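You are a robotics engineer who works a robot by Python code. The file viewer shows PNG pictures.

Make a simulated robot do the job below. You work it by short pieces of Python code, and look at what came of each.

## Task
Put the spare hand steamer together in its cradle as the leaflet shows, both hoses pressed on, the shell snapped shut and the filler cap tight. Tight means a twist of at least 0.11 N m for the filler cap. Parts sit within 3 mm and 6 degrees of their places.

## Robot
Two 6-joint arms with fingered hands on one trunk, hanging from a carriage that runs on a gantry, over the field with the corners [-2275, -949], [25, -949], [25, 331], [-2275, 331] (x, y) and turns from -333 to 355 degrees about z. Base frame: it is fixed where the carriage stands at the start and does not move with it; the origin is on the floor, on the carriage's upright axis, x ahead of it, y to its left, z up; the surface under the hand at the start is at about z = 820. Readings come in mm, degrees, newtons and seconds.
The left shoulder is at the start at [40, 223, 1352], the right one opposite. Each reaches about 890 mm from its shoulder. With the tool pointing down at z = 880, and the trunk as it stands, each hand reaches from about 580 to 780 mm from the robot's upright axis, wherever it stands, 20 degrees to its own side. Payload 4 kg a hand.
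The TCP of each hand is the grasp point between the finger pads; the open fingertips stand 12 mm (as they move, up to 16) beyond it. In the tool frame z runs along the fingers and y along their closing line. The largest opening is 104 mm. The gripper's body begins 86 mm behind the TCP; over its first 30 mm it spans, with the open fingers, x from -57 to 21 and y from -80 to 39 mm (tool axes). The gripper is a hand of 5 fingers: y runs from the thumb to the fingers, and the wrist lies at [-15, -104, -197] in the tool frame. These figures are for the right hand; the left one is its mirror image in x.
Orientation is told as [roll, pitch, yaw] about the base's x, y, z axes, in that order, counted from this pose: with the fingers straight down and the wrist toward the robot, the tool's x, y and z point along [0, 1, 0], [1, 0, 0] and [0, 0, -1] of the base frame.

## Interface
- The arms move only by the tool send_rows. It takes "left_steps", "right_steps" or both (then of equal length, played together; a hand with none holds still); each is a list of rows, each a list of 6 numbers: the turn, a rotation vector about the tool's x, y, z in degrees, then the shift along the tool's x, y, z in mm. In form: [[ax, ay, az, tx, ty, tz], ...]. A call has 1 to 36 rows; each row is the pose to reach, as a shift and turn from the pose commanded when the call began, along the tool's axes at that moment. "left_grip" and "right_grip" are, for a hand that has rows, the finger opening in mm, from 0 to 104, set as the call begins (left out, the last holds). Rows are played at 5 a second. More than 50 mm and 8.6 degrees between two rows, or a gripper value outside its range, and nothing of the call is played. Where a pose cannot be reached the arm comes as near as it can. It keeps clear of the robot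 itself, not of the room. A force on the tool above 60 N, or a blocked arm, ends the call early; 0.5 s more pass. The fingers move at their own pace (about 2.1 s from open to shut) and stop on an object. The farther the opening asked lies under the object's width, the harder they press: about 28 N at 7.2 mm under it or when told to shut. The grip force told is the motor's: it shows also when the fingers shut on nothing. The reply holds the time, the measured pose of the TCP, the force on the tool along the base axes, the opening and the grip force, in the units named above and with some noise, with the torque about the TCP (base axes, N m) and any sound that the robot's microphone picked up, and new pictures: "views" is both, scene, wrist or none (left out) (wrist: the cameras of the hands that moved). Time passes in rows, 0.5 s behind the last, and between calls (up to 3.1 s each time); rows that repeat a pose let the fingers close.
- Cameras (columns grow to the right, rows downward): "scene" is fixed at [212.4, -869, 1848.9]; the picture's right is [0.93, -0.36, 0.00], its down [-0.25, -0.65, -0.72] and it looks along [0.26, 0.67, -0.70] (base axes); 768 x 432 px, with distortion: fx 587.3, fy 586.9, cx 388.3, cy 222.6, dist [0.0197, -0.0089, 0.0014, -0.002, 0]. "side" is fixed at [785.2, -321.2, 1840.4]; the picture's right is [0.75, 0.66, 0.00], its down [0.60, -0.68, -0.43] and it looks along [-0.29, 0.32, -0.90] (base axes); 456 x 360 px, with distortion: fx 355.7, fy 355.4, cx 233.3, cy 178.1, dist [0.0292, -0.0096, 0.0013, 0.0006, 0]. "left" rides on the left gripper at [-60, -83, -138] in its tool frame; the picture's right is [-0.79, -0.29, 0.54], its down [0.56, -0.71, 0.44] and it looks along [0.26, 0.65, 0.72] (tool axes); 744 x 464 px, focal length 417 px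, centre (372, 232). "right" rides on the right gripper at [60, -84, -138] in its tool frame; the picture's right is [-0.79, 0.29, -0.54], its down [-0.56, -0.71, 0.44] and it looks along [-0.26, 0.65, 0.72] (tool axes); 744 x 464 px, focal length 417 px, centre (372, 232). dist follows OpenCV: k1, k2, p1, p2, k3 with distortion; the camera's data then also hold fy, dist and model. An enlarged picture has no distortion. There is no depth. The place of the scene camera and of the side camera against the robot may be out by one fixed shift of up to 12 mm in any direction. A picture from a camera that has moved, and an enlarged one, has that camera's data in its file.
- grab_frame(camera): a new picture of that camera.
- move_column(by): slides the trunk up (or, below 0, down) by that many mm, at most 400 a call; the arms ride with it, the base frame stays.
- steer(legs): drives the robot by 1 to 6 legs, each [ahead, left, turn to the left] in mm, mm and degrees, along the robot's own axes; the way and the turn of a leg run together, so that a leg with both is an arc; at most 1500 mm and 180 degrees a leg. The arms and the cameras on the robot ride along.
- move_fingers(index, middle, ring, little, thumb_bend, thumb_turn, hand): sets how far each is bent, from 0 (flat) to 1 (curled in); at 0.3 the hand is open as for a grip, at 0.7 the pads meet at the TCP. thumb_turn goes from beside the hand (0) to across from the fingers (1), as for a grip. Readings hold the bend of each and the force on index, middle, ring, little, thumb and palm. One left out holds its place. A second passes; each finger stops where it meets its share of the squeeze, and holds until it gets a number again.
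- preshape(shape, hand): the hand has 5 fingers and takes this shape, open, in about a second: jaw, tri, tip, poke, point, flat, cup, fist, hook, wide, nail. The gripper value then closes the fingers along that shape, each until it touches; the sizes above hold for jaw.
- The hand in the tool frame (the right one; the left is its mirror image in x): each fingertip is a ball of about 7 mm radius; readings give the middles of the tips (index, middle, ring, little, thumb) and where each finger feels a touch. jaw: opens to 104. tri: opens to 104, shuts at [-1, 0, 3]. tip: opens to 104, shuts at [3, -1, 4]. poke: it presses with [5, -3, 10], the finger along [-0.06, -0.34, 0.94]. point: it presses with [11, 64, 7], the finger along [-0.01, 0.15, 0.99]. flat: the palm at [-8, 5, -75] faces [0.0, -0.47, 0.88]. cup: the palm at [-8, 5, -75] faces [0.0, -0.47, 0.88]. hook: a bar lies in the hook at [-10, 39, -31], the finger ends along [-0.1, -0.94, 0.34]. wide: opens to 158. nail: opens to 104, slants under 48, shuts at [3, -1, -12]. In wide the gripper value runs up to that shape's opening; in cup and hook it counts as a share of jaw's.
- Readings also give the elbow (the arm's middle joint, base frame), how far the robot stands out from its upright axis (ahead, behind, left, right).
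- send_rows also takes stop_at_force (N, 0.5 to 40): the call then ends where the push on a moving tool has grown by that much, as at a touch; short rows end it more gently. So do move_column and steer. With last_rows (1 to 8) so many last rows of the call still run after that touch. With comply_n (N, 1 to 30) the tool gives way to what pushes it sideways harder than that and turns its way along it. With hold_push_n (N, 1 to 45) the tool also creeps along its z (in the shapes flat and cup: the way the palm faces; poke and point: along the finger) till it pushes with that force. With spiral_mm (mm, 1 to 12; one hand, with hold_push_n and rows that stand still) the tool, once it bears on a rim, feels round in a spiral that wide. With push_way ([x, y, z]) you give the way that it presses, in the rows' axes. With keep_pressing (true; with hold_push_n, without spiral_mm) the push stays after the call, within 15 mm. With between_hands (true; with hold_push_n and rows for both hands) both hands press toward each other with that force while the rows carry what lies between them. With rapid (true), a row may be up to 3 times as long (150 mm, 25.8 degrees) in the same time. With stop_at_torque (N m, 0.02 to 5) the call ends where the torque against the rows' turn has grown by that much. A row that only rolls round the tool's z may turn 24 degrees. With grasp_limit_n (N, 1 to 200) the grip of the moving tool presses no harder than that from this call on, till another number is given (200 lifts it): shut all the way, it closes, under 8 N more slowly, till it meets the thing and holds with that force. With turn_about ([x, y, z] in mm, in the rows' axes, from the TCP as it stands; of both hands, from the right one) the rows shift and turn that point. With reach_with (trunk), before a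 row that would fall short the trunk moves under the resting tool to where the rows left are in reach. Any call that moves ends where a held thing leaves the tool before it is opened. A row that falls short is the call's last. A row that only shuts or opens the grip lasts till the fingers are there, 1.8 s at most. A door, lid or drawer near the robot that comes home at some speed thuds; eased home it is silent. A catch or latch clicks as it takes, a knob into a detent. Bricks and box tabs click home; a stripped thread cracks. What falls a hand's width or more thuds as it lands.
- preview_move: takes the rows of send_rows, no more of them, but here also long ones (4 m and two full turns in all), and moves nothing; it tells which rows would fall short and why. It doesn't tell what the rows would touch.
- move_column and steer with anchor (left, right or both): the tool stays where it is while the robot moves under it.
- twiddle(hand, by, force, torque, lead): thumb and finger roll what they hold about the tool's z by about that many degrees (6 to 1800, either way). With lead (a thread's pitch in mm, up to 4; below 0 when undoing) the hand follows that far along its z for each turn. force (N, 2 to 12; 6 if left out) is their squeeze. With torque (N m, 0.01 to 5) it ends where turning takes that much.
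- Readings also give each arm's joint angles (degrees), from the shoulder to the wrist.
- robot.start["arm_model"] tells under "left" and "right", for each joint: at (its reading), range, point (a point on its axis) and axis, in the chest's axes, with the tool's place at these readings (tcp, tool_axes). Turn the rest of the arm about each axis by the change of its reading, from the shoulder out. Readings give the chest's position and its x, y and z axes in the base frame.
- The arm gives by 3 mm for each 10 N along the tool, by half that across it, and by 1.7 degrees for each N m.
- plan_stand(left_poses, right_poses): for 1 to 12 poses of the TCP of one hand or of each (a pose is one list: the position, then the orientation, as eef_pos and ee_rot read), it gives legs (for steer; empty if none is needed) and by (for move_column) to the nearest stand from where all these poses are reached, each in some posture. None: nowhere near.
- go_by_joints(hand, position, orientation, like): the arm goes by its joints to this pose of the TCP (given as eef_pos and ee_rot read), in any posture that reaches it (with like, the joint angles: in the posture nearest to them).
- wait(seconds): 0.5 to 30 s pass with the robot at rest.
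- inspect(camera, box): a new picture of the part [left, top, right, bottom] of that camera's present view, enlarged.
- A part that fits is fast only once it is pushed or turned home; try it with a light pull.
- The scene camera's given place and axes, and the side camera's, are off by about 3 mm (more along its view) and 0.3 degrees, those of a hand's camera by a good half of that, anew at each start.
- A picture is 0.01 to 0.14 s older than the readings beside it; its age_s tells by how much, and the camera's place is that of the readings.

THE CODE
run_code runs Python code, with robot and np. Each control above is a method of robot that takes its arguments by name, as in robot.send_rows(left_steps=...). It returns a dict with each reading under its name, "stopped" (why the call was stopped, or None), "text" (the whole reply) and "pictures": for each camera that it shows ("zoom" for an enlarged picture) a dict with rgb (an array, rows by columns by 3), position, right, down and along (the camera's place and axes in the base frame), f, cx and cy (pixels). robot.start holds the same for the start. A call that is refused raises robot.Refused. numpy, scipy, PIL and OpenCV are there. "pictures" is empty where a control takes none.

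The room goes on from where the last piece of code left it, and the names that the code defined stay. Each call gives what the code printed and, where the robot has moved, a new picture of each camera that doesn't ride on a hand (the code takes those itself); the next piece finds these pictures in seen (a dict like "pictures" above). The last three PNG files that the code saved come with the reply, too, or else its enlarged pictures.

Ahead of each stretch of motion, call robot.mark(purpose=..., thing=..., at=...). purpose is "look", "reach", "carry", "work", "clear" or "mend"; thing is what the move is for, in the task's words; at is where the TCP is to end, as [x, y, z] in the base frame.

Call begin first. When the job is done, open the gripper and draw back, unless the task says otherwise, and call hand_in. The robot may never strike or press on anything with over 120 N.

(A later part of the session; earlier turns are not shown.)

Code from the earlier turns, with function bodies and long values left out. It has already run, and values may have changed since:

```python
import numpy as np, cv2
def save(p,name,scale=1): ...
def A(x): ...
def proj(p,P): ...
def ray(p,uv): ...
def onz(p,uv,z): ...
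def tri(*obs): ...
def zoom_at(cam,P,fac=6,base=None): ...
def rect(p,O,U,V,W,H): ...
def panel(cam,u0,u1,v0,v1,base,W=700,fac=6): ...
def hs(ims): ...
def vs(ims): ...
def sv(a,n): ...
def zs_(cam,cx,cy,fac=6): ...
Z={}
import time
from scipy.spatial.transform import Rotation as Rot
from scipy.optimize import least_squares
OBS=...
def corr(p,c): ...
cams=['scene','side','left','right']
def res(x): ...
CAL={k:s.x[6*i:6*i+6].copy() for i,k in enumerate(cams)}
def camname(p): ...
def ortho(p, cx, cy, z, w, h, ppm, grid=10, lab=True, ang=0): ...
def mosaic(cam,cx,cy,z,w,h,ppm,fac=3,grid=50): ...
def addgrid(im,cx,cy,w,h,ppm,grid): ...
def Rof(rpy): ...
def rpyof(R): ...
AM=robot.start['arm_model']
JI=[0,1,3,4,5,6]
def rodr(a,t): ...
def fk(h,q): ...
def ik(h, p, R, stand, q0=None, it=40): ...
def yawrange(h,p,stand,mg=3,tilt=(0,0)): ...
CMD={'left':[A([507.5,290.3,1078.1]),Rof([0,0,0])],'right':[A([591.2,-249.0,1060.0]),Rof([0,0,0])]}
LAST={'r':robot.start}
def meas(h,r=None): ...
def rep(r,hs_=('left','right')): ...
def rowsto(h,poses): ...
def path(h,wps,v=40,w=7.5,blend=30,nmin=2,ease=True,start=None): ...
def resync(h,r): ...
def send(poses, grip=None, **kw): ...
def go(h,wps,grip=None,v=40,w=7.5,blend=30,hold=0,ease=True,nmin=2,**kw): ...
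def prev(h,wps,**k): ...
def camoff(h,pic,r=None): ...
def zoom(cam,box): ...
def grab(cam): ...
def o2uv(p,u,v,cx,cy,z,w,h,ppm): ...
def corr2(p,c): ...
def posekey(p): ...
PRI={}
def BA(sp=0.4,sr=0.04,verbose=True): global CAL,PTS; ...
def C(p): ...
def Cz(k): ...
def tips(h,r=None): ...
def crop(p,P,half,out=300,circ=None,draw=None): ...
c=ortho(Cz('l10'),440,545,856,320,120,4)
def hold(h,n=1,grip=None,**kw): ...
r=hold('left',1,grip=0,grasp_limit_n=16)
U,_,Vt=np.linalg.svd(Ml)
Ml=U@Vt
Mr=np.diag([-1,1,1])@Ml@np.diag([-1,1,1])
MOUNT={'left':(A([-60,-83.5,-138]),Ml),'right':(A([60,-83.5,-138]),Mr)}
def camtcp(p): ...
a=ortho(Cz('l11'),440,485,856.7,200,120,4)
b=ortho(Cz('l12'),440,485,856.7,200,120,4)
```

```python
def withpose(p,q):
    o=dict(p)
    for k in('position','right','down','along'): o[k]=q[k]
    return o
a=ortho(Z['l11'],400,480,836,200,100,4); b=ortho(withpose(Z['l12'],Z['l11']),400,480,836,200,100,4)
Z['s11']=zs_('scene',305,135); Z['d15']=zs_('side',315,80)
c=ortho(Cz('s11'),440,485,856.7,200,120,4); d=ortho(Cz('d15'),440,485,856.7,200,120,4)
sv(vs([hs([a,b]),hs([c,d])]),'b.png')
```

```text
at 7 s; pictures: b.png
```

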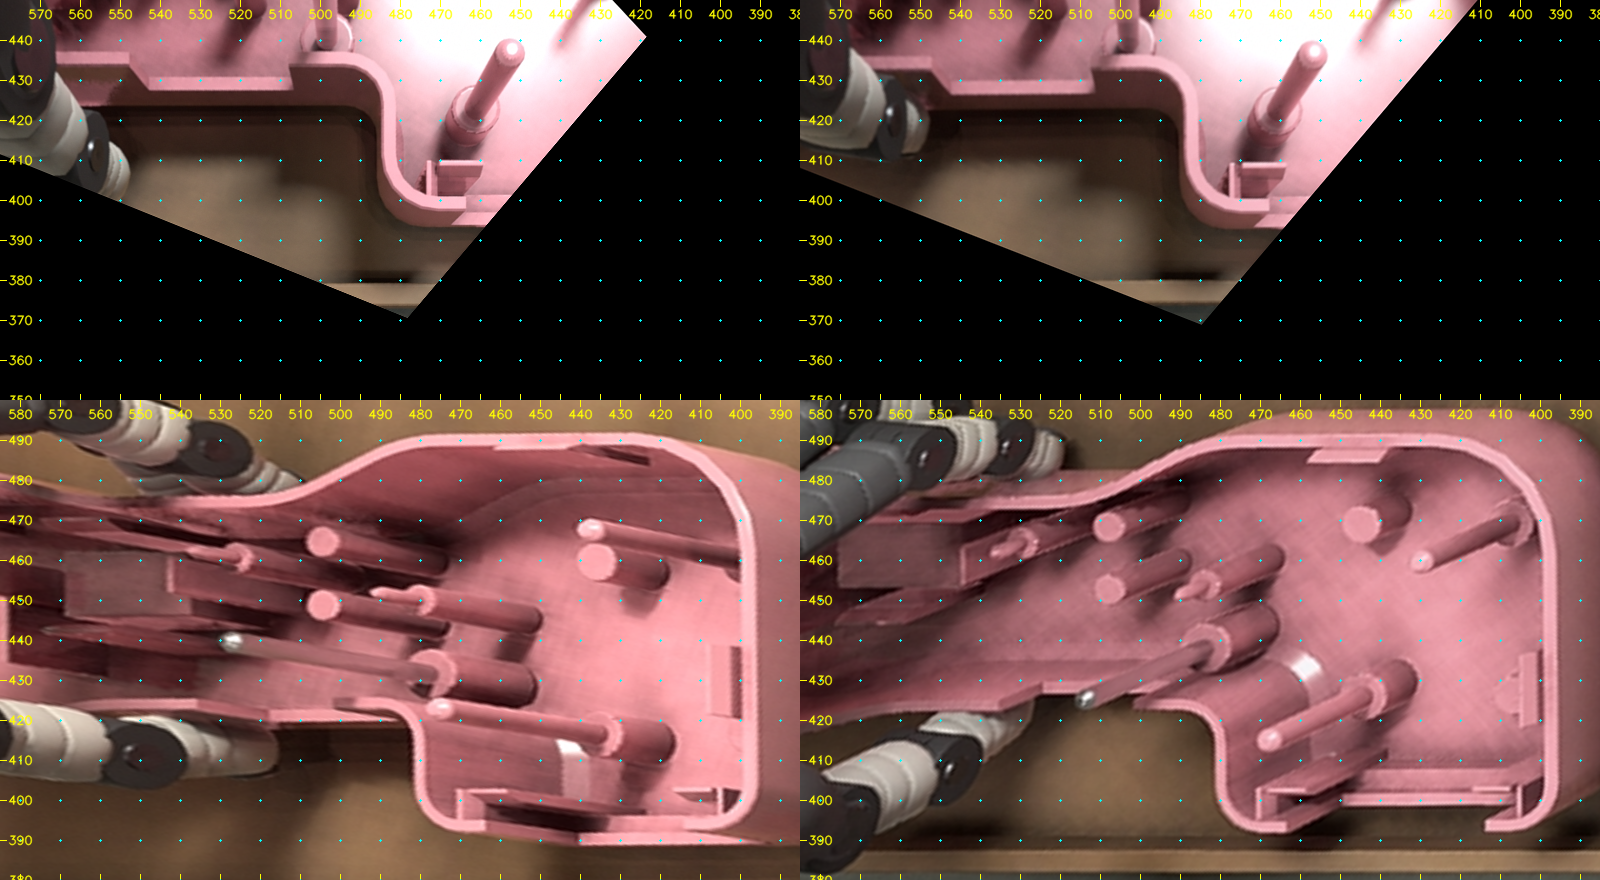

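```python
def setpose(p,pos,R):
    if 'given' not in p: p['given']=camtcp(p)
    t,M=MOUNT[p['cam']]; W=R@M
    p['position']=A(pos)+R@t; p['right'],p['down'],p['along']=W[:,0],W[:,1],W[:,2]; p['tcp']=(A(pos).copy(),R.copy()); return p
R00=Rof([0,0,0]); off=A([0.5,-1.5,0.1])
for k in('L0','l1','l2','l3'): setpose(Z[k],(507.6,290.2,1077.7),R00)
for k in('R0','r1','r2','r3','r4','r5'): setpose(Z[k],(591.4,-249.5,1060.8),R00)
for k in('L1','l4','l5','l6','l7','l8','l9','l10'): setpose(Z[k],A([449.9,555,925])+off,R00)
for k in('l11','l12'): setpose(Z[k],A([450.2,555,845])+off,R00)
CMD['left'][0]=CMD['left'][0]+off; CMD['right'][0]=A([591.4,-249.5,1060.8])
def truepose(h):
    p,R=CMD[h]; F=A(LAST['r'][h+'_contact_force'])
    if np.linalg.norm(F)>2.5: p=p+R@((R.T@F)*A([0.15,0.15,0.3]))
    return p,R
def _fix(p,cam):
    p['cam']=cam
    if cam in('left','right'): setpose(p,*truepose(cam))
    return p
def zoom(cam,box): return _fix(robot.inspect(camera=cam,box=[int(b) for b in box])['pictures']['zoom'],cam)
def grab(cam): return _fix(list(robot.grab_frame(camera=cam)['pictures'].values())[0],cam)
TIPOBS=[('l8',(385,378),(-9.8,48.6,3.3)),('r4',(232,307),(11,57.8,3.1)),('r4',(362,399),(-10,59,4.0)),('l3',(97,70),(9.9,58.6,4.0))]
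OBS['sh_steel'].append(('l11',(363,132))); OBS['sh_postA'].append(('l11',(282,139))); OBS['sh_postB'].append(('l11',(305,183))); OBS['sh_bsp'].append(('l11',(488,41))); OBS['sh_bpn'].append(('l11',(604,100)))
OBS['stub'].append(('l12',(301,50)))
def BA(sp=0.6,sr=0.05,verbose=True):
    global CAL,PTS,PE
    names=list(OBS); X0=np.array([tri(*[(Z[k],uv) for k,uv in OBS[n]])[0] for n in names])
    keys=sorted({k for n in names for k,uv in OBS[n]})
    pk=sorted({posekey(Z[k]) for k in keys if camname(Z[k]) in('left','right')}); NP=27+6*len(pk)
    idx={k:([i for i,n in enumerate(names) for kk,uv in OBS[n] if kk==k],A([uv for n in names for kk,uv in OBS[n] if kk==k])) for k in keys}
    def res(x,det=False):
        c={k:x[6*i:6*i+6].copy() for i,k in enumerate(cams)}; sh=x[24:27]; E=x[27:NP].reshape(-1,6); X=x[NP:].reshape(-1,3)
        r=[sh/7]; D={}
        for k in cams:
            f=k in('scene','side'); r.append(c[k][:3]/(3 if f else 1.7)); r.append(c[k][3:]/(0.3 if f else 0.17))
        r.append((E/A([sp]*3+[sr]*3)).ravel())
        for n,(i,v,sg) in PRI.items():
            if n in names: r.append([(X[names.index(n),i]-v)/sg])
        for k,uv,t in TIPOBS:
            p=corr2(Z[k],c[Z[k]['cam']]); P=Z[k]['tcp'][0]+Z[k]['tcp'][1]@A(t); e=(proj(p,P)[0]-A(uv))*np.linalg.norm(P-p['position'])/p['f']
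            r.append(e/0.8); D[('tip',k,t)]=np.linalg.norm(e)
        c['scene'][:3]+=sh; c['side'][:3]+=sh
        for k in keys:
            p=corr2(Z[k],c[camname(Z[k])]); hand=camname(p) in('left','right')
            if hand: p=corr(p,E[pk.index(posekey(Z[k]))])
            e=proj(p,X[idx[k][0]])-idx[k][1]
            mm=np.linalg.norm(X[idx[k][0]]-p['position'],axis=1)/p['f']
            sg=np.maximum(0.7,0.25/mm)[:,None]
            r.append((e/sg).ravel())
            for i,ee,m in zip(idx[k][0],e,mm): D[(names[i],k)]=np.linalg.norm(ee)*m
        if det: return c,E,X,D
        return np.concatenate(r)
    s=least_squares(res,np.concatenate([np.zeros(NP),X0.ravel()]),loss='soft_l1',f_scale=2)
    c,E,X,D=res(s.x,True); CAL=c; PTS=dict(zip(names,X)); PE=dict(zip(pk,E))
    if verbose:
        for k in cams: print(k,c[k])
        for k,e in zip(pk,E): print(k[0],A(k[1:]),e)
        print('rms mm',np.sqrt(np.mean(A(list(D.values()))**2)),[(k,round(float(v),1)) for k,v in D.items() if v>0.8])
BA()
for n in PTS:
    if n.startswith(('sh_','p1','p2','c','ring','hub','epost','tray','h','led','plug')): print(n,PTS[n])
print(tri((Cz('s9'),(513,251)),(Cz('d14'),(283,253)),(Cz('l8'),(385,378))), Z['l8']['tcp'][0]+R00@A([-9.8,48.6,3.3]))
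```

```text
scene [-3.42 -0.31 -4.04  0.21  0.17  0.02]
side [-5.31  4.5  -6.62 -0.08 -0.33 -0.13]
left [-0.27 -0.08 -0.74  0.08  0.14 -0.05]
right [-3.29  0.24  0.51 -0.02 -0.07  0.09]
left [ 366.9  493.5 1063.1] [-0.06  0.14  0.36 -0.01  0.03 -0.02]
left [367.2 493.5 983.1] [-0.12 -0.04 -0.35 -0.   -0.    0.  ]
left [ 424.1  230.2 1215.7] [ 0.14 -0.32  0.1  -0.01 -0.02  0.  ]
right [ 507.9 -189.5 1198.8] [ 0.07  0.19 -0.06  0.01 -0.   -0.  ]
rms mm 0.5115604783554034 [(('tip', 'l8', (-9.8, 48.6, 3.3)), 2.8), (('tip', 'l3', (9.9, 58.6, 4.0)), 2.6), (('hubP', 'd14'), 1.3), (('hubD', 'd14'), 1.0), (('epost', 'd3'), 0.9), (('sh_bsp', 'l11'), 0.9), (('hubD', 's9'), 2.1)]
p1a [558.07 314.25 837.97]
p1b [558.01 275.67 838.63]
p1c [506.84 275.06 838.28]
p1d [507.24 313.6  838.53]
p2a [550.38 209.48 837.73]
p2b [550.13 170.54 838.13]
p2c [514.9  170.72 837.74]
c1 [600.26 354.07 830.63]
c2 [452.62 353.26 830.16]
plug2 [658.73 348.32 829.8 ]
led [654.47 451.47 858.77]
h1 [637.75 586.72 855.37]
h2 [665.71 418.77 855.81]
ring1 [541.71 644.02 830.94]
ring2 [541.34 579.93 829.95]
plug1 [354.69 321.62 829.96]
sh_steel [434.33 497.2  878.53]
sh_postA [466.91 517.16 847.57]
sh_postB [450.96 517.23 847.68]
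sh_bpn [419.8  460.72 867.54]
sh_bpf [464.14 422.48 868.  ]
sh_bsp [464.5  460.75 837.48]
epost [551.38 343.07 849.86]
trayc [711.12 390.61 833.94]
hbig [649.85 650.81 854.99]
hubP [500.39 535.58 960.46]
hubD [502.97 536.87 934.52]
hubT [401.34 544.97 940.53]
(array([499.92, 543.69, 918.33]), [1.2, 0.3, 1.0]) [499.  543.7 921.8]
at 7 s; pictures: none, as the robot has not moved
```

```python
a=ortho(Cz('s11'),442,545,854.5,320,120,4.5); 
b=hs([ortho(Cz('d3'),530,290,850,140,140,5),ortho(Cz('d4'),530,85,850,140,140,5)])
sv(vs([a,b]),'b.png')
```

```text
at 7 s; pictures: b.png
```

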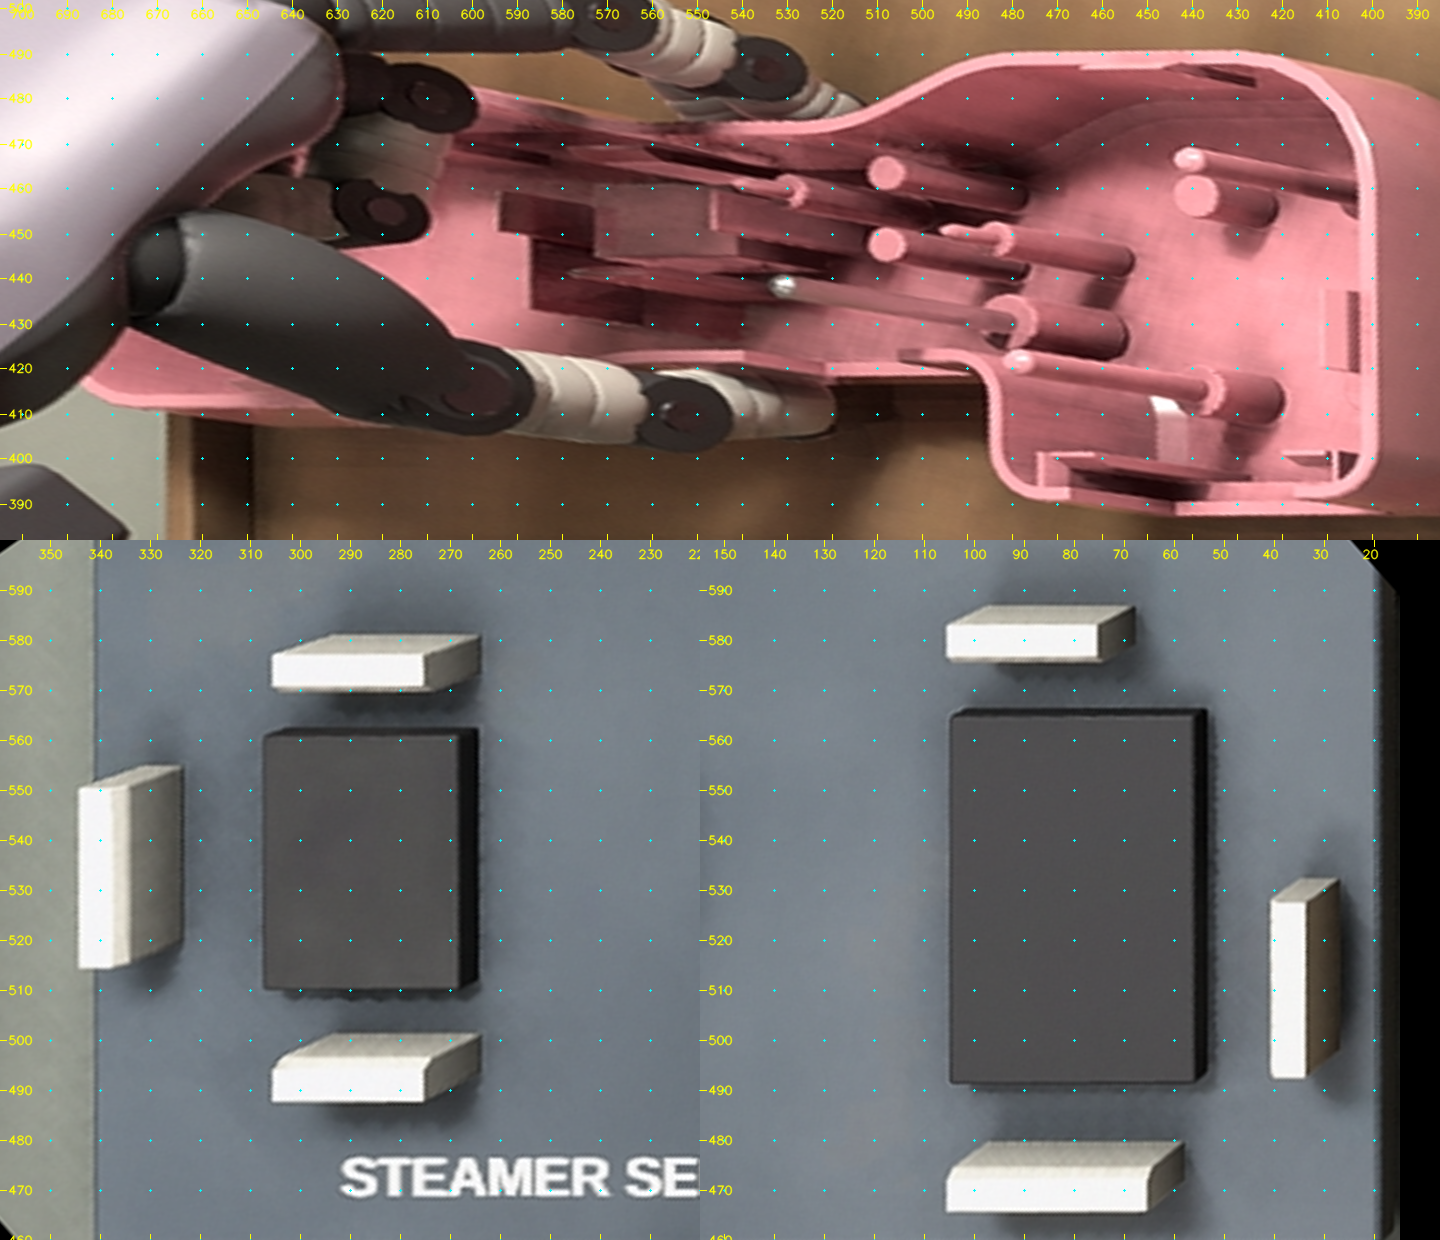

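```python
robot.mark(purpose='carry',thing='lower shell',at=[534.9,197.8,859])
p0=CMD['left'][0]
r=go('left',[(p0+A([0,0,52]),None),((534.9,197.8,897),(0,0,-0.5)),((534.9,197.8,876),None)],blend=25)
Z['l13']=grab('left'); print(Z['l13']['given'][0]-CMD['left'][0])
Z['d16']=zs_('side',255,175); Z['d17']=zs_('side',295,135); Z['s12']=zs_('scene',335,180)
a=ortho(Cz('l13'),525,130,871.5+14,220,140,4)
sv(vs([hs([Z['l13']['rgb'],Z['s12']['rgb']]),hs([Z['d16']['rgb'],Z['d17']['rgb']])]),'a.png')
```

```text
left t 10.1 pos [531.  206.6 892.2] rot [ 0.2 -0.1 -0.4] d [-3.9  8.8 16.2] F [-0.1 -0.2 -1. ] T [-0.02 -0.02  0.01] open 46.3 grip 16.2 ff [7.7, 7.9, 0.0, 0.0, 15.9, 0.0]
  STOP: None {'left_touch': [[-7.6, 23.4, 3.9], [10.4, 22.9, 4.3], None, None, [-0.3, -30.8, 3.0]], 'left hand out of reach, approached as far as the arm can': "row 12 (row 12: the arm would meet the robot's body; short by 10.0 mm and 0.0 degrees)", "left joints allow a turn about the tool's z of": [110.0, 0.0]}
[-3.76  8.51 16.29]
at 10 s; pictures: scene, side, a.png
```

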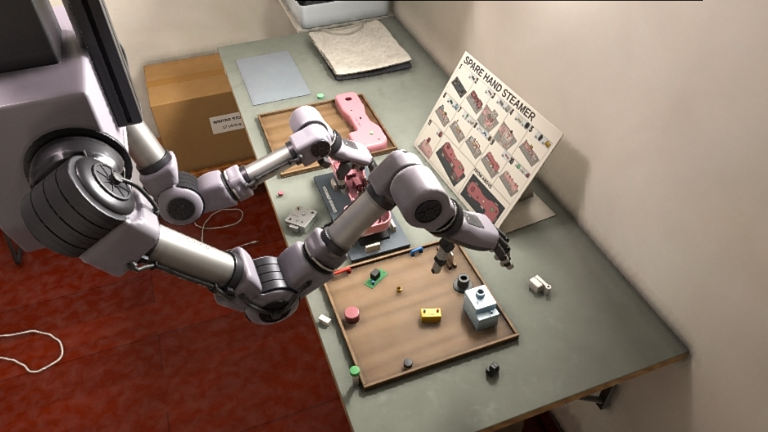

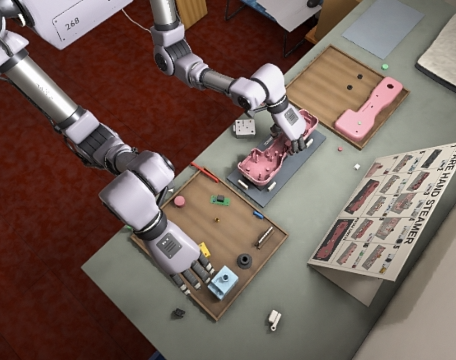

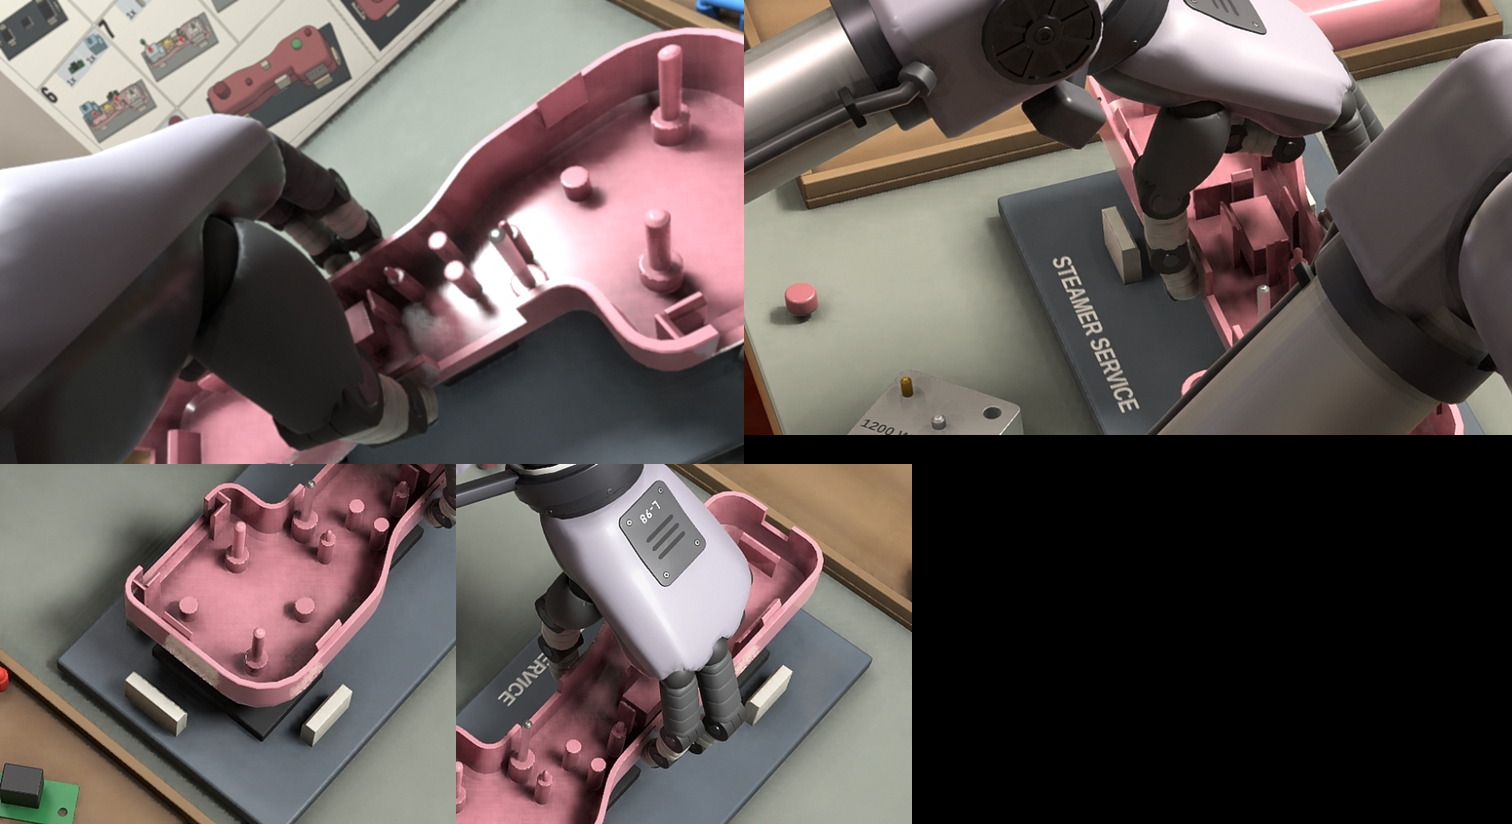

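```python
r=LAST['r']; print(r['left_joint angles'], r['chest position'])
pm=robot.preview_move(left_steps=[[0,0,0,-20,0,0]]); print(pm.keys()); print(pm['text'])
pm=robot.preview_move(left_steps=[[0,0,0,0,0,0]]); print(pm['text'])
pm=robot.preview_move(right_steps=rowsto('right',path('right',[((600,-150,900),None),((600,-50,900),None)],v=20))); print(pm)
print(robot.plan_stand(left_poses=[[534.9,197.8,859,0,0,0]]))
```

```text
[9.4, -11.4, 0.0, 98.6, -10.5, -70.8, -2.2] [0.3, -0.3, 1351.9]
dict_keys(['stopped', 'text', 'left hand would fall short', 'left fingertips at the last pose, as now bent (base frame)', 'pictures'])
left hand would fall short: row 1 (row 1: the arm would meet the robot's body; short by 19.0 mm and 0.0 degrees; the last pose is in reach with the trunk moved by 100.0 mm; with reach_with the robot looks for a place from which the rows are in reach)
left fingertips at the last pose, as now bent (base frame): [[559.0, 180.0, 887.0], [559.0, 198.0, 887.0], [528.0, 216.0, 957.0], [525.0, 232.0, 962.0], [495.0, 189.0, 888.0]]
every row is in reach
left fingertips at the last pose, as now bent (base frame): [[559.0, 200.0, 887.0], [560.0, 218.0, 887.0], [528.0, 236.0, 957.0], [525.0, 252.0, 962.0], [496.0, 209.0, 888.0]]
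{'stopped': None, 'text': "right hand would fall short: row 8, 9, 10, 11, 12, 13, 14, 15, 16, 17 (row 8: the arm would meet the robot's body; short by 19.0 mm and 0.0 degrees; the last pose is in reach with the trunk moved by 150.0 mm; with reach_with the robot looks for a place from which the rows are in reach)\nright fingertips at the last pose, as now bent (base frame): [[658.0, -38.0, 897.0], [659.0, -59.0, 896.0], [659.0, -80.0, 900.0], [655.0, -104.0, 918.0], [541.0, -49.0, 898.0]]", 'right hand would fall short': "row 8, 9, 10, 11, 12, 13, 14, 15, 16, 17 (row 8: the arm would meet the robot's body; short by 19.0 mm and 0.0 degrees; the last pose is in reach with the trunk moved by 150.0 mm; with reach_with the robot looks for a place from which the rows are in reach)", 'right fingertips at the last pose, as now bent (base frame)': [[658.0, -38.0, 897.0], [659.0, -59.0, 896.0], [659.0, -80.0, 900.0], [655.0, -104.0, 918.0], [541.0, -49.0, 898.0]], 'pictures': {}}
{'stopped': None, 'text': 'legs: [[0.0, -75.0, 0.0]]\nby: 0.0', 'legs': [[0.0, -75.0, 0.0]], 'by': 0.0, 'pictures': {}}
at 10 s; pictures: scene, side
```

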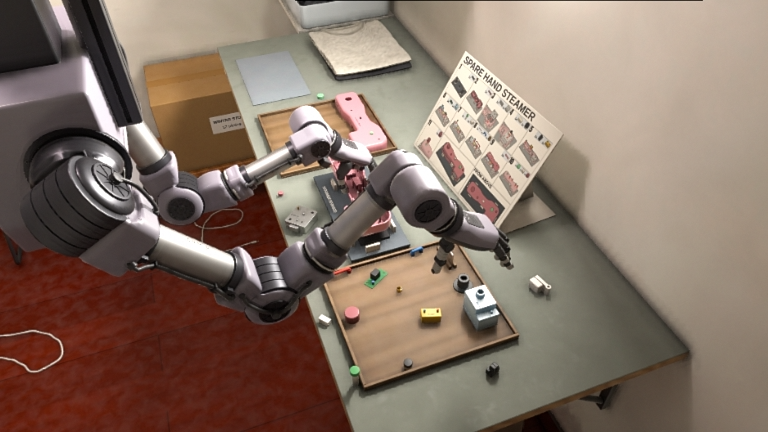

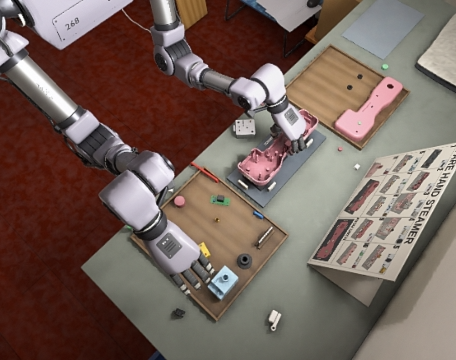

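```python
def ptips(h,row):
    pm=robot.preview_move(**{h+'_steps':[[float(v) for v in row]]}); return A(pm[h+' fingertips at the last pose, as now bent (base frame)'])
t0=time.time()
for d in np.arange(0,1.01,0.125): print(d,ptips('left',[0,0,0,d,d,d]).ravel())
print(time.time()-t0)
```

```text
0.0 [559. 200. 887. 560. 218. 887. 528. 236. 957. 525. 252. 962. 496. 209. 888.]
0.125 [560. 201. 887. 560. 219. 887. 528. 236. 957. 525. 252. 962. 496. 209. 888.]
0.25 [560. 201. 887. 560. 219. 887. 528. 236. 957. 525. 252. 962. 496. 209. 888.]
0.375 [560. 201. 887. 560. 219. 887. 528. 236. 957. 525. 252. 962. 496. 209. 888.]
0.5 [560. 201. 887. 560. 219. 887. 528. 236. 957. 525. 252. 962. 496. 210. 888.]
0.625 [560. 201. 887. 560. 219. 887. 528. 236. 957. 526. 252. 962. 496. 210. 888.]
0.75 [560. 201. 887. 560. 219. 887. 529. 237. 957. 526. 253. 962. 496. 210. 888.]
0.875 [560. 201. 887. 561. 219. 887. 529. 237. 957. 526. 253. 962. 496. 210. 888.]
1.0 [561. 201. 886. 561. 219. 886. 529. 237. 956. 526. 253. 961. 497. 210. 887.]
1.3445188999176025
at 10 s; pictures: scene, side
```

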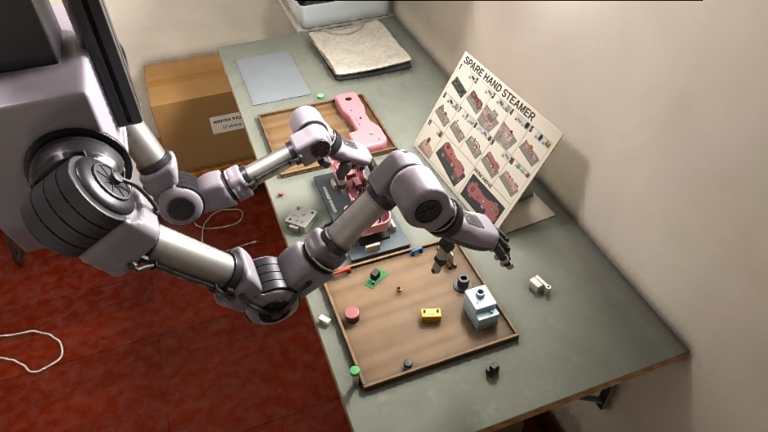

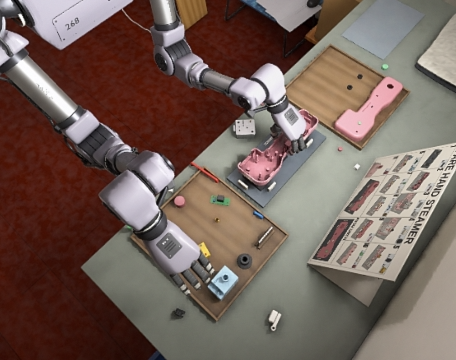

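```python
rng=np.random.default_rng(1)
TIPS={}
def where(h,n=12,verbose=True):
    rows=[]
    for i in range(n):
        w=rng.uniform(-1,1,3)*A([25,25,80]); t=rng.uniform(-1,1,3)*A([120,120,60])-A([0,0,60]); rows.append(np.concatenate([w,t]).round(2))
    T=np.array([ptips(h,r) for r in rows]); p0,R0=meas(h)
    Rs=[Rot.from_rotvec(np.radians(r[:3])).as_matrix() for r in rows]
    def res(x):
        R=Rot.from_rotvec(x[3:6]).as_matrix()@R0; tp=x[6:].reshape(5,3)
        return np.concatenate([((tp@Ri.T+r[3:])@R.T+p0+x[:3]-t).ravel() for Ri,r,t in zip(Rs,rows,T)])
    s=least_squares(res,np.concatenate([np.zeros(6),A(LAST['r'][h+'_fingertips']).ravel()]))
    p=p0+s.x[:3]; R=Rot.from_rotvec(s.x[3:6]).as_matrix()@R0; TIPS[h]=s.x[6:].reshape(5,3)
    if verbose: print('where',h,p,rpyof(R),'was',CMD[h][0],'read',p0,'rms %.2f'%np.sqrt(np.mean(s.fun**2)),'tips',TIPS[h][[0,1,4]].round(1).tolist())
    return [p,R]
t0=time.time()
print(where('left')[0],time.time()-t0); w=where('left'); wr=where('right')
print(Z['l13']['given'][0])
```

```text
where left [531.56 208.84 891.46] [ 0.03  0.06 -0.47] was [534.9 197.8 876. ] read [531.  206.6 892.2] rms 0.28 tips [[-8.2, 28.0, 4.1], [9.9, 28.0, 4.1], [-0.1, -36.0, 3.1]]
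[531.56 208.84 891.46] 2.415078639984131
where left [531.6  208.75 891.28] [-0.    0.   -0.54] was [534.9 197.8 876. ] read [531.  206.6 892.2] rms 0.28 tips [[-8.1, 28.0, 4.0], [10.0, 28.2, 3.8], [-0.0, -36.1, 2.8]]
where right [ 591.16 -248.78 1060.81] [-0.01  0.01  0.01] was [ 591.4 -249.5 1060.8] read [ 591.  -248.5 1058.9] rms 0.29 tips [[11.1, 58.0, 3.2], [-10.0, 58.9, 4.1], [-0.0, -59.1, 2.1]]
[531.14 206.31 892.29]
at 10 s; pictures: scene, side
```

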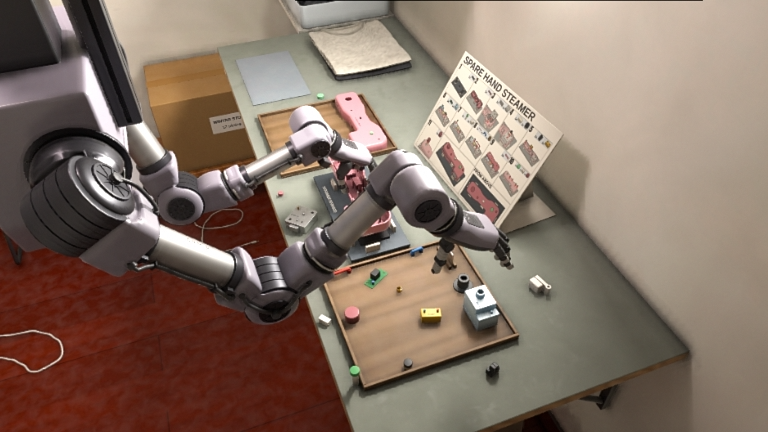

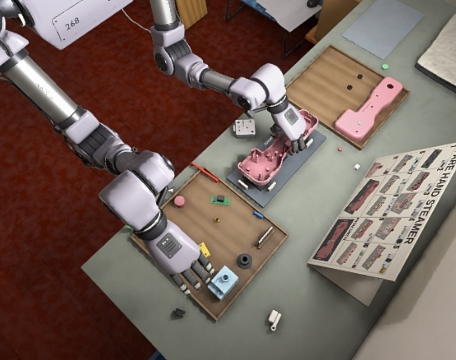

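```python
CMD['left']=[(w[0]+A([531.56,208.84,891.46]))/2,Rof([0,0,-0.5])]; CMD['right']=[A([591.2,-248.7,1060.8]),R00]
STAND=[0,0,0,1352.]
def okq(h,q):
    p,R,_,_=fk(h,q); p=p+A([0,0,1352]); pm=robot.preview_move(**{h+'_steps':rowsto(h,[(p,R)])}); return 'every row' in pm['text'],pm['text']
for el in(70,110):
    out=[]
    for j1 in(-20,-10,0,10,20,30,40,50,60):
        lo,hi=-23,5
        for it in range(5):
            m=(lo+hi)/2; ok,t=okq('right',[j1,m,el,m,np.clip(-(j1+el-37),-100,-20),0])
            if ok: hi=m
            else: lo=m
        out.append((j1,round(hi,1)))
    print(el,out)
```

```text
70 [(-20, -9.9), (-10, -10.8), (0, -10.8), (10, -10.8), (20, -11.6), (30, -15.1), (40, -18.6), (50, -22.1), (60, -22.1)]
110 [(-20, -10.8), (-10, -11.6), (0, -11.6), (10, -10.8), (20, -11.6), (30, -16.0), (40, -18.6), (50, -22.1), (60, -22.1)]
at 10 s; pictures: scene, side
```

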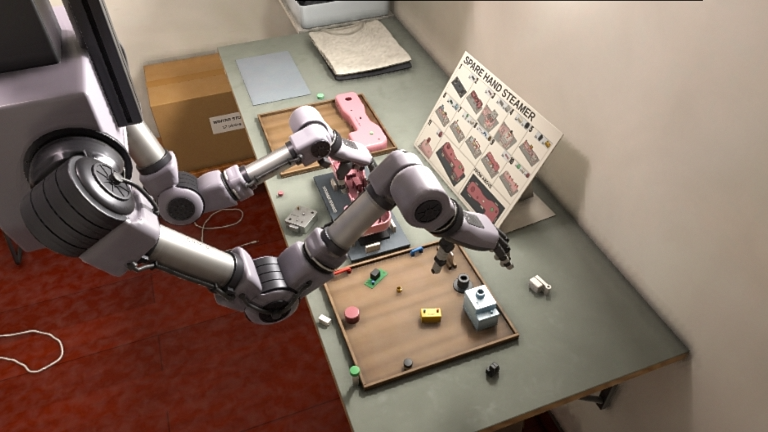

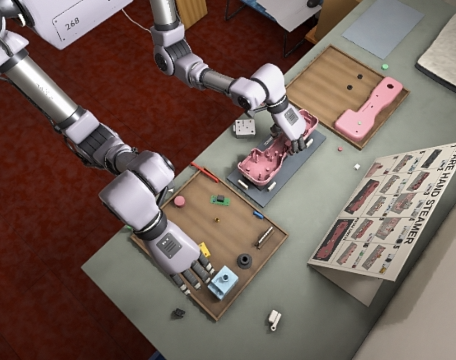

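```python
def rodrB(a,t):
    K=np.array([[0,-a[2],a[1]],[a[2],0,-a[0]],[-a[1],a[0],0]]); return np.eye(3)+np.sin(t)[:,None,None]*K+(1-np.cos(t))[:,None,None]*(K@K)
def fkB(h,Q):
    m=AM[h]; N=len(Q); R=np.tile(np.eye(3),(N,1,1)); t=np.zeros((N,3)); pts=[];axs=[]
    for j,i in enumerate(JI):
        a=A(m['axis'][i]); a/=np.linalg.norm(a); pt=A(m['point'][i])
        pts.append(R@pt+t); axs.append(R@a); Rj=rodrB(a,np.radians(Q[:,j]-m['at'][i]))
        t=t+np.einsum('nij,nj->ni',R,pt-Rj@pt); R=R@Rj
    return R@A(m['tcp'])+t,R@A(m['tool_axes']).T,pts,axs
def ikB(h,P,Rm,S,it=25):
    # P Nx3, Rm Nx3x3, S Nx4 -> q, margin (deg; <0 = not reachable)
    Rz=Rot.from_euler('z',S[:,2:3],degrees=True).as_matrix()
    pc=np.einsum('nji,nj->ni',Rz,P-S[:,[0,1,3]]); Rc=np.einsum('nji,njk->nik',Rz,Rm)
    m=AM[h]; lo=A([m['range'][i][0] for i in JI]); hi=A([m['range'][i][1] for i in JI])
    Q=np.tile(A([15,15,85,15,-60,0]),(len(P),1))
    for k in range(it):
        pp,RR,pts,axs=fkB(h,Q)
        e=np.hstack([pc-pp,200*Rot.from_matrix(Rc@RR.transpose(0,2,1)).as_rotvec()])
        J=np.stack([np.hstack([np.cross(a,pp-pt),200*a]) for a,pt in zip(axs,pts)],2)
        dq=np.degrees(np.linalg.solve(J.transpose(0,2,1)@J+100*np.eye(6),(J.transpose(0,2,1)@e[...,None]))[...,0])
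        dq*=np.minimum(1,20/(np.abs(dq).max(1)+1e-9))[:,None]; Q=np.clip(Q+dq,lo,hi)
    err=np.linalg.norm(e,axis=1)
    j2min=np.maximum(-22,-10.5-0.37*np.maximum(0,Q[:,0]-19))
    mg=np.minimum(np.minimum(Q-lo,hi-Q).min(1),2*(Q[:,1]-j2min)); mg=np.minimum(mg,(Q[:,2]-25)); mg=np.minimum(mg,(-Q[:,4]-10)); mg=np.minimum(mg,(85-Q[:,1]))
    mg[err>1.5]=-20
    return Q,mg
G=np.array([[x,y,hd,z] for x in(-200,-125,-50,25) for y in range(-270,331,60) for hd in range(-45,61,15) for z in(1200,1275,1350,1425)],float); print(len(G))
MG={}
def mg(h,p,yaw,up=(0,60)):
    key=(h,tuple(p),yaw)
    if key not in MG:
        MG[key]=np.min([ikB(h,np.tile(A(p)+A([0,0,u]),(len(G),1)),np.tile(Rof([0,0,yaw]),(len(G),1,1)),G)[1] for u in up],0)
    return MG[key]
def task(h,pick,dy,place,psis):
    return np.max([np.minimum(mg(h,pick,ps+dy),mg(h,place,ps)) for ps in psis],0)
t0=time.time()
TK={'shellL':mg('left',(535,198,859),0),
'plateR':task('right',(665,-45,850),0,(479,87,875),[0]),'plateL':task('left',(665,-45,850),0,(479,87,875),[0]),
'boilR':task('right',(378,198,838),39,(522,85,872),[90,-90]),'boilL':task('left',(378,198,838),39,(522,85,872),[90,-90]),
'fuseR':task('right',(347,-125,826),35,(505,85,880),[0]),
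'thermR':np.minimum(mg('right',(470,-285,835),0),np.maximum(mg('right',(526,85,885),90),mg('right',(526,85,885),60))),
'gromR':task('right',(622,-353,835),-70,(532,335,865),[0,90]),
'pumpR':task('right',(561,-191,840),71,(538,215,870),[0]),
'pcbR':task('right',(489,-43,835),-72,(540,160,872),[0,90]),
'tankR':task('right',(663,-220,865),0,(533,285,885),[0]),
'filtR':np.minimum(mg('right',(350,-280,860),0),np.maximum(mg('right',(533,293,930),0),mg('right',(533,293,930),45))),
'trigR':task('right',(822,-200,838),12,(505,165,870),[0]),
'redR':np.maximum(task('right',(385,-12,835),90,(540,150,895),[0]),task('right',(385,-12,835),-90,(540,150,895),[0])),
'blueR':np.maximum(task('right',(606,-8,835),90,(541,240,890),[0]),task('right',(606,-8,835),-90,(541,240,890),[0])),
}
print(time.time()-t0)
for k,v in TK.items(): i=v.argmax(); print(k,(v>3).sum(),G[i],round(v[i],1))
ks=[k for k in TK if k.endswith('R')]
cnt=np.sum([TK[k]>3 for k in ks],0)
for i in np.argsort(-cnt)[:12]: print(G[i],cnt[i],{k:int(TK[k][i]) for k in ks})
```

```text
1408
9.744465589523315
shellL 388 [-200.   30.  -30. 1350.] 47.1
plateR 153 [-125.  -30.   60. 1425.] 31.9
plateL 92 [  25. -270.  -15. 1425.] 29.7
boilR 163 [-125.  -30.   60. 1425.] 31.2
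boilL 150 [-125.   30.  -30. 1425.] 32.1
fuseR 112 [-200.  330.   15. 1425.] 29.2
thermR 190 [-200.   30.   30. 1350.] 30.0
gromR 12 [-125.   90.   45. 1350.] 17.1
pumpR 28 [-125.   30.   45. 1425.] 21.6
pcbR 278 [ -50. -150.   60. 1425.] 35.9
tankR 17 [-200.   30.   45. 1275.] 21.1
filtR 9 [-200.  330.   15. 1425.] 15.3
trigR 16 [ -50.  -90.   60. 1350.] 18.9
redR 165 [-200.  210.   30. 1425.] 32.7
blueR 109 [-125.  -90.   60. 1350.] 26.7
[-125.  -30.   45. 1350.] 8 {'plateR': 21, 'boilR': 11, 'fuseR': 11, 'thermR': -20, 'gromR': -20, 'pumpR': 5, 'pcbR': 31, 'tankR': 12, 'filtR': -20, 'trigR': -20, 'redR': 23, 'blueR': 16}
[-125.  -90.   45. 1350.] 7 {'plateR': 8, 'boilR': 15, 'fuseR': 13, 'thermR': -20, 'gromR': -20, 'pumpR': 12, 'pcbR': 28, 'tankR': -20, 'filtR': -20, 'trigR': -20, 'redR': 17, 'blueR': 4}
[ -50. -210.   60. 1350.] 7 {'plateR': 5, 'boilR': 22, 'fuseR': 10, 'thermR': -20, 'gromR': -20, 'pumpR': -20, 'pcbR': 30, 'tankR': -20, 'filtR': 1, 'trigR': 12, 'redR': 18, 'blueR': 5}
[ -50. -150.   60. 1350.] 7 {'plateR': 13, 'boilR': 18, 'fuseR': 7, 'thermR': -20, 'gromR': -20, 'pumpR': -20, 'pcbR': 23, 'tankR': -20, 'filtR': -20, 'trigR': 11, 'redR': 13, 'blueR': 18}
[-125.   30.   45. 1425.] 7 {'plateR': 22, 'boilR': 19, 'fuseR': 11, 'thermR': -20, 'gromR': -20, 'pumpR': 21, 'pcbR': 32, 'tankR': 14, 'filtR': -20, 'trigR': -20, 'redR': 28, 'blueR': -20}
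[-125.   30.   45. 1350.] 7 {'plateR': 28, 'boilR': 11, 'fuseR': -20, 'thermR': -20, 'gromR': 12, 'pumpR': -2, 'pcbR': 29, 'tankR': 14, 'filtR': -20, 'trigR': -20, 'redR': 12, 'blueR': 20}
[-125.  -30.   45. 1425.] 7 {'plateR': 16, 'boilR': 22, 'fuseR': 22, 'thermR': 11, 'gromR': -20, 'pumpR': 11, 'pcbR': 21, 'tankR': -20, 'filtR': -20, 'trigR': -20, 'redR': 23, 'blueR': -20}
[ -50. -150.   60. 1425.] 6 {'plateR': 14, 'boilR': 26, 'fuseR': 20, 'thermR': 1, 'gromR': -20, 'pumpR': -9, 'pcbR': 35, 'tankR': -20, 'filtR': -20, 'trigR': -20, 'redR': 21, 'blueR': 12}
[ -50. -210.   60. 1425.] 6 {'plateR': 7, 'boilR': 22, 'fuseR': 14, 'thermR': 15, 'gromR': -20, 'pumpR': -20, 'pcbR': 28, 'tankR': -20, 'filtR': -8, 'trigR': -20, 'redR': 19, 'blueR': -20}
[ -50. -270.   60. 1350.] 6 {'plateR': 3, 'boilR': 19, 'fuseR': -6, 'thermR': 14, 'gromR': -20, 'pumpR': -20, 'pcbR': 25, 'tankR': -20, 'filtR': -20, 'trigR': 8, 'redR': 16, 'blueR': -20}
[ -50.  -90.   60. 1350.] 6 {'plateR': 21, 'boilR': 18, 'fuseR': 1, 'thermR': -20, 'gromR': -20, 'pumpR': -20, 'pcbR': 18, 'tankR': -20, 'filtR': -20, 'trigR': 18, 'redR': 11, 'blueR': 16}
[ -50.  -90.   60. 1425.] 6 {'plateR': 24, 'boilR': 27, 'fuseR': 9, 'thermR': -20, 'gromR': -20, 'pumpR': -20, 'pcbR': 32, 'tankR': -20, 'filtR': -20, 'trigR': -20, 'redR': 22, 'blueR': 21}
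at 10 s; pictures: none, as the robot has not moved
```

```python
S1=A([[-110,-25,0,1352.]]*2)
print(ikB('left',A([[535,198,859],[535,198,920]]),np.array([R00,R00]),S1))
def stand_now(r=None):
    r=r or LAST['r']; c=r['chest position']; ax=A(r['chest axes']); return [c[0],c[1],float(np.degrees(np.arctan2(ax[0][1],ax[0][0]))),c[2]]
def sync(*hs_):
    for h in hs_ or ('left','right'): CMD[h]=where(h)
r=robot.steer(legs=[[-110,-25,0]],anchor='left'); rep(r); print(stand_now(),r['robot x, y, heading']); sync()
Z['l13']=grab('left'); print(Z['l13']['given'][0])
```

```text
(array([[ 28.16,  -5.45,  65.53,  -6.44, -56.81,   2.69],
       [ 29.08,  -6.04,  75.42,  -6.48, -67.58,   1.64]]), array([16.87, 16.37]))
left t 13.3 pos [531.1 206.  890.5] rot [ 0.1 -0.1 -0.4] d [-0.48 -2.79 -0.87] F [ 0.5 -0.2 -1.7] T [-0.01  0.01 -0.02] open 46.5 grip 15.8 ff [7.8, 8.2, 0.0, 0.1, 16.0, 0.0]
right t 13.3 pos [ 480.6 -274.7 1060.7] rot [0.  0.1 0. ] d [-110.6  -26.    -0.1] F [-0.3  0.4 -0.8] T [0.01 0.   0.  ] open 103.7 grip 0.0 ff [0.1, 0.0, 0.0, 0.0, 0.1, 0.0]
  STOP: None {'left_touch': [[-8.3, 22.5, 4.3], [10.2, 23.5, 4.1], None, None, [-0.3, -30.4, 3.0]]}
[-109.8, -25.1, -0.005729577932209639, 1351.6] [-107.3, -22.2, -0.1]
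where left [530.83 205.62 890.93] [ 0.03 -0.08 -0.45] was [531.58 208.79 891.37] read [531.1 206.  890.5] rms 0.26 tips [[-7.9, 28.0, 3.8], [10.0, 28.1, 3.9], [0.0, -36.0, 2.9]]
where right [ 481.58 -273.91 1060.94] [ 0.01 -0.04  0.01] was [ 591.2 -248.7 1060.8] read [ 480.6 -274.7 1060.7] rms 0.28 tips [[10.9, 58.0, 3.1], [-10.0, 59.0, 4.2], [0.2, -59.2, 2.2]]
[530.36 205.1  891.23]
at 13 s; pictures: scene, side
```

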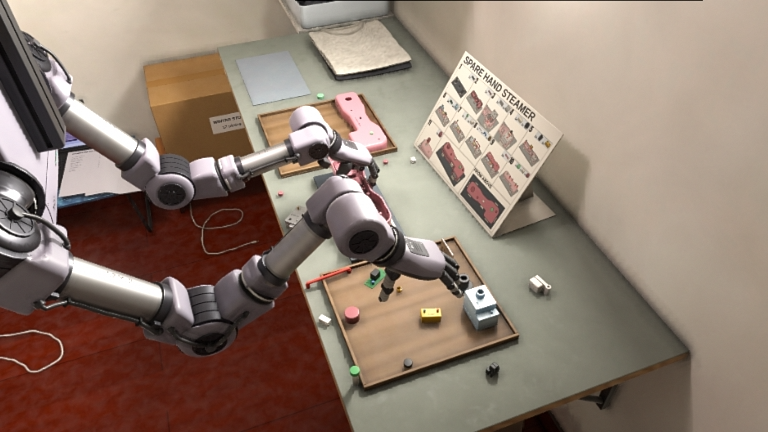

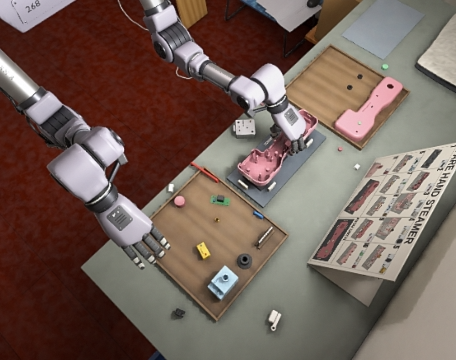

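```python
Z['d16']=zs_('side',255,175); Z['d17']=zs_('side',300,128); Z['l14']=zs_('left',590,190,2)
sv(vs([hs([Z['l14']['rgb'],Z['l13']['rgb']]),hs([Z['d16']['rgb'],Z['d17']['rgb']])]),'a.png')
```

```text
at 13 s; pictures: a.png
```

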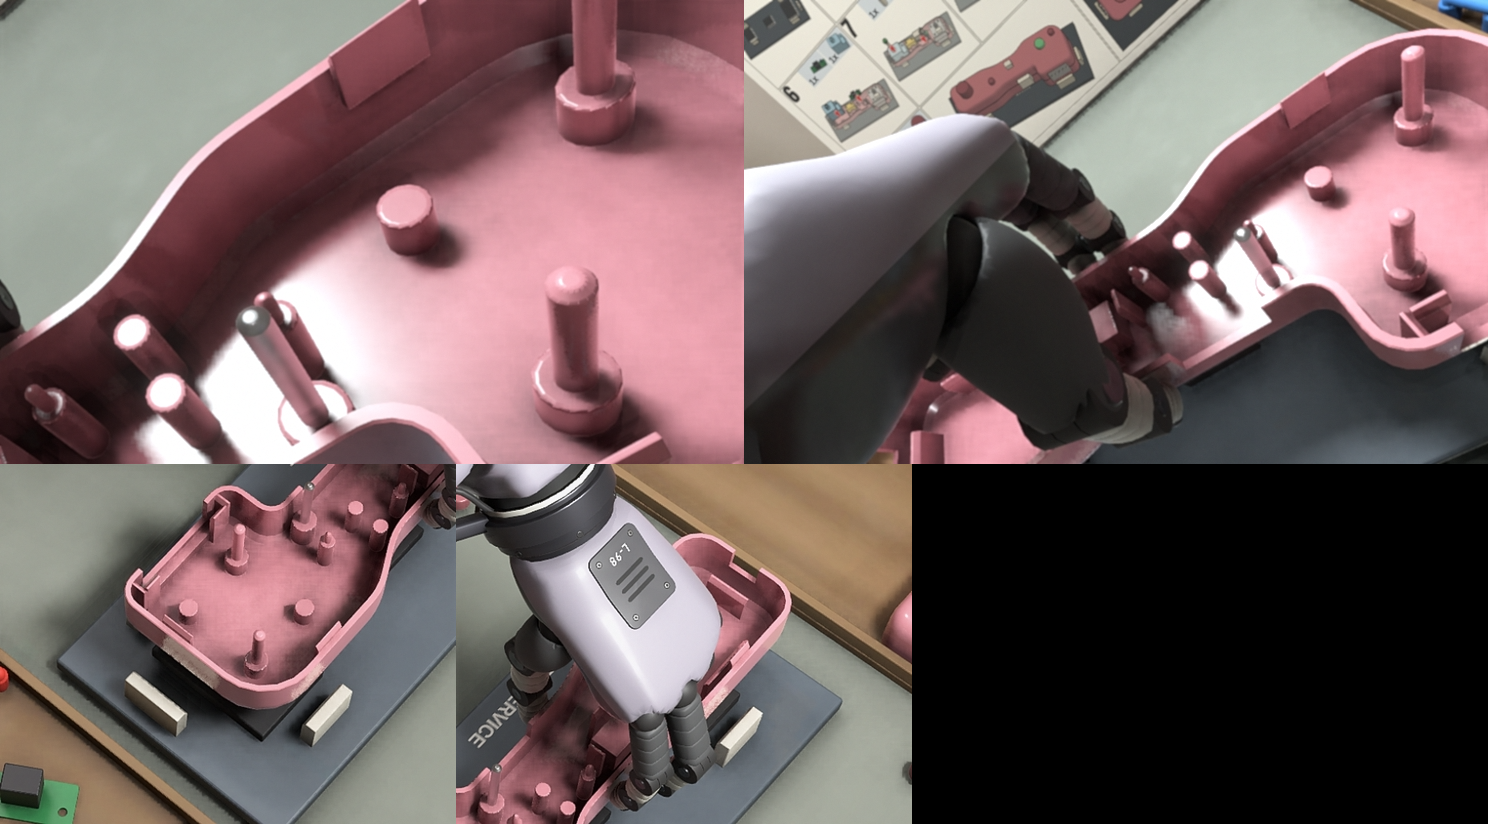

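```python
def fitpose(model,obs,x0,c0,prior=None):
    # model: name->3D, obs: list of (pic,name,uv); pose: X=R(m-c0)+c0+t
    def res(x):
        R=Rot.from_rotvec(np.radians(x[3:])).as_matrix(); out=[]
        for p,n,uv in obs:
            P=R@(A(model[n])-c0)+c0+x[:3]; out.append((proj(p,P)[0]-A(uv))*np.linalg.norm(P-p['position'])/p['f'])
        if prior is not None: out.append((x-A(x0))/A(prior)*0.3)
        return np.concatenate(out)
    s=least_squares(res,A(x0)); print('fit',s.x,'res',np.round(s.fun,1).tolist()); return s.x
SH={k[3:]:v for k,v in PTS.items() if k.startswith('sh_')}
c0=A([450.1,545.3,839.5])
ol=[(Cz('l14'),n,uv) for n,uv in dict(steel=(254,321),postA=(132,331),postB=(165,391),bpn=(571,284),bsp=(405,205)).items()]+[(Cz('l13'),'bpf',(668.5,53))]
od=[(Cz('d16'),n,uv) for n,uv in dict(steel=(310.5,22),postA=(380,62),postB=(355,44),bpn=(240,64),bsp=(303,143),bpf=(259,171)).items()]
x1=fitpose(SH,ol,[80,-348,45,0,0,0],c0); x2=fitpose(SH,ol+od,x1,c0)
o12=[(Cz('l12'),n,uv) for n,uv in dict(steel=(493,235),postA=(437,239),postB=(452,270),bpn=(654,214),bsp=(575,174),bpf=(667,43)).items()]
fitpose(SH,o12,[0,0,0,0,0,0],c0)
```

```text
fit [  78.93 -347.94   45.85    2.06    0.29    0.16] res [-0.1, -0.1, 0.2, 0.1, 0.2, 0.0, -0.0, 0.0, -0.5, 0.1, 0.2, -0.1]
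fit [  78.27 -348.14   45.83    1.76    0.94    0.12] res [-0.1, -0.1, 0.6, 0.5, 0.5, 0.3, 0.3, -0.1, 0.2, 0.3, 0.8, -0.3, 0.4, -0.3, 0.6, -0.2, 0.8, -0.5, -0.1, 0.0, 1.0, 0.4, 0.3, 0.0]
fit [-1.85  0.01  0.64 -0.21  0.96  0.29] res [-0.4, -0.1, -0.0, 0.4, 0.4, -0.0, 0.1, -0.1, -0.5, -0.4, 0.4, 0.3]
at 13 s; pictures: none, as the robot has not moved
```

```python
def orthoT(p,O,R,w,h,ppm,grid=10):
    # plane through O with axes R[:,0] (up) and R[:,1] (left); labels relative to O
    W=int(w*ppm);H=int(h*ppm); O=A(O)
    im=rect(p,O+R[:,0]*h/2+R[:,1]*w/2,-R[:,1]*w,-R[:,0]*h,W,H).copy()
    return addgrid(im,0,0,w,h,ppm,grid)
Rt=Rot.from_euler('x',2.0,degrees=True).as_matrix(); O=A([530,197,900.3])
a=orthoT(Cz('d16'),O,Rt,320,130,4.5); b=orthoT(Cz('d17'),O,Rt,320,130,4.5)
a[:,:720]=b[:,:720]; sv(a,'a.png')
```

```text
at 13 s; pictures: a.png
```

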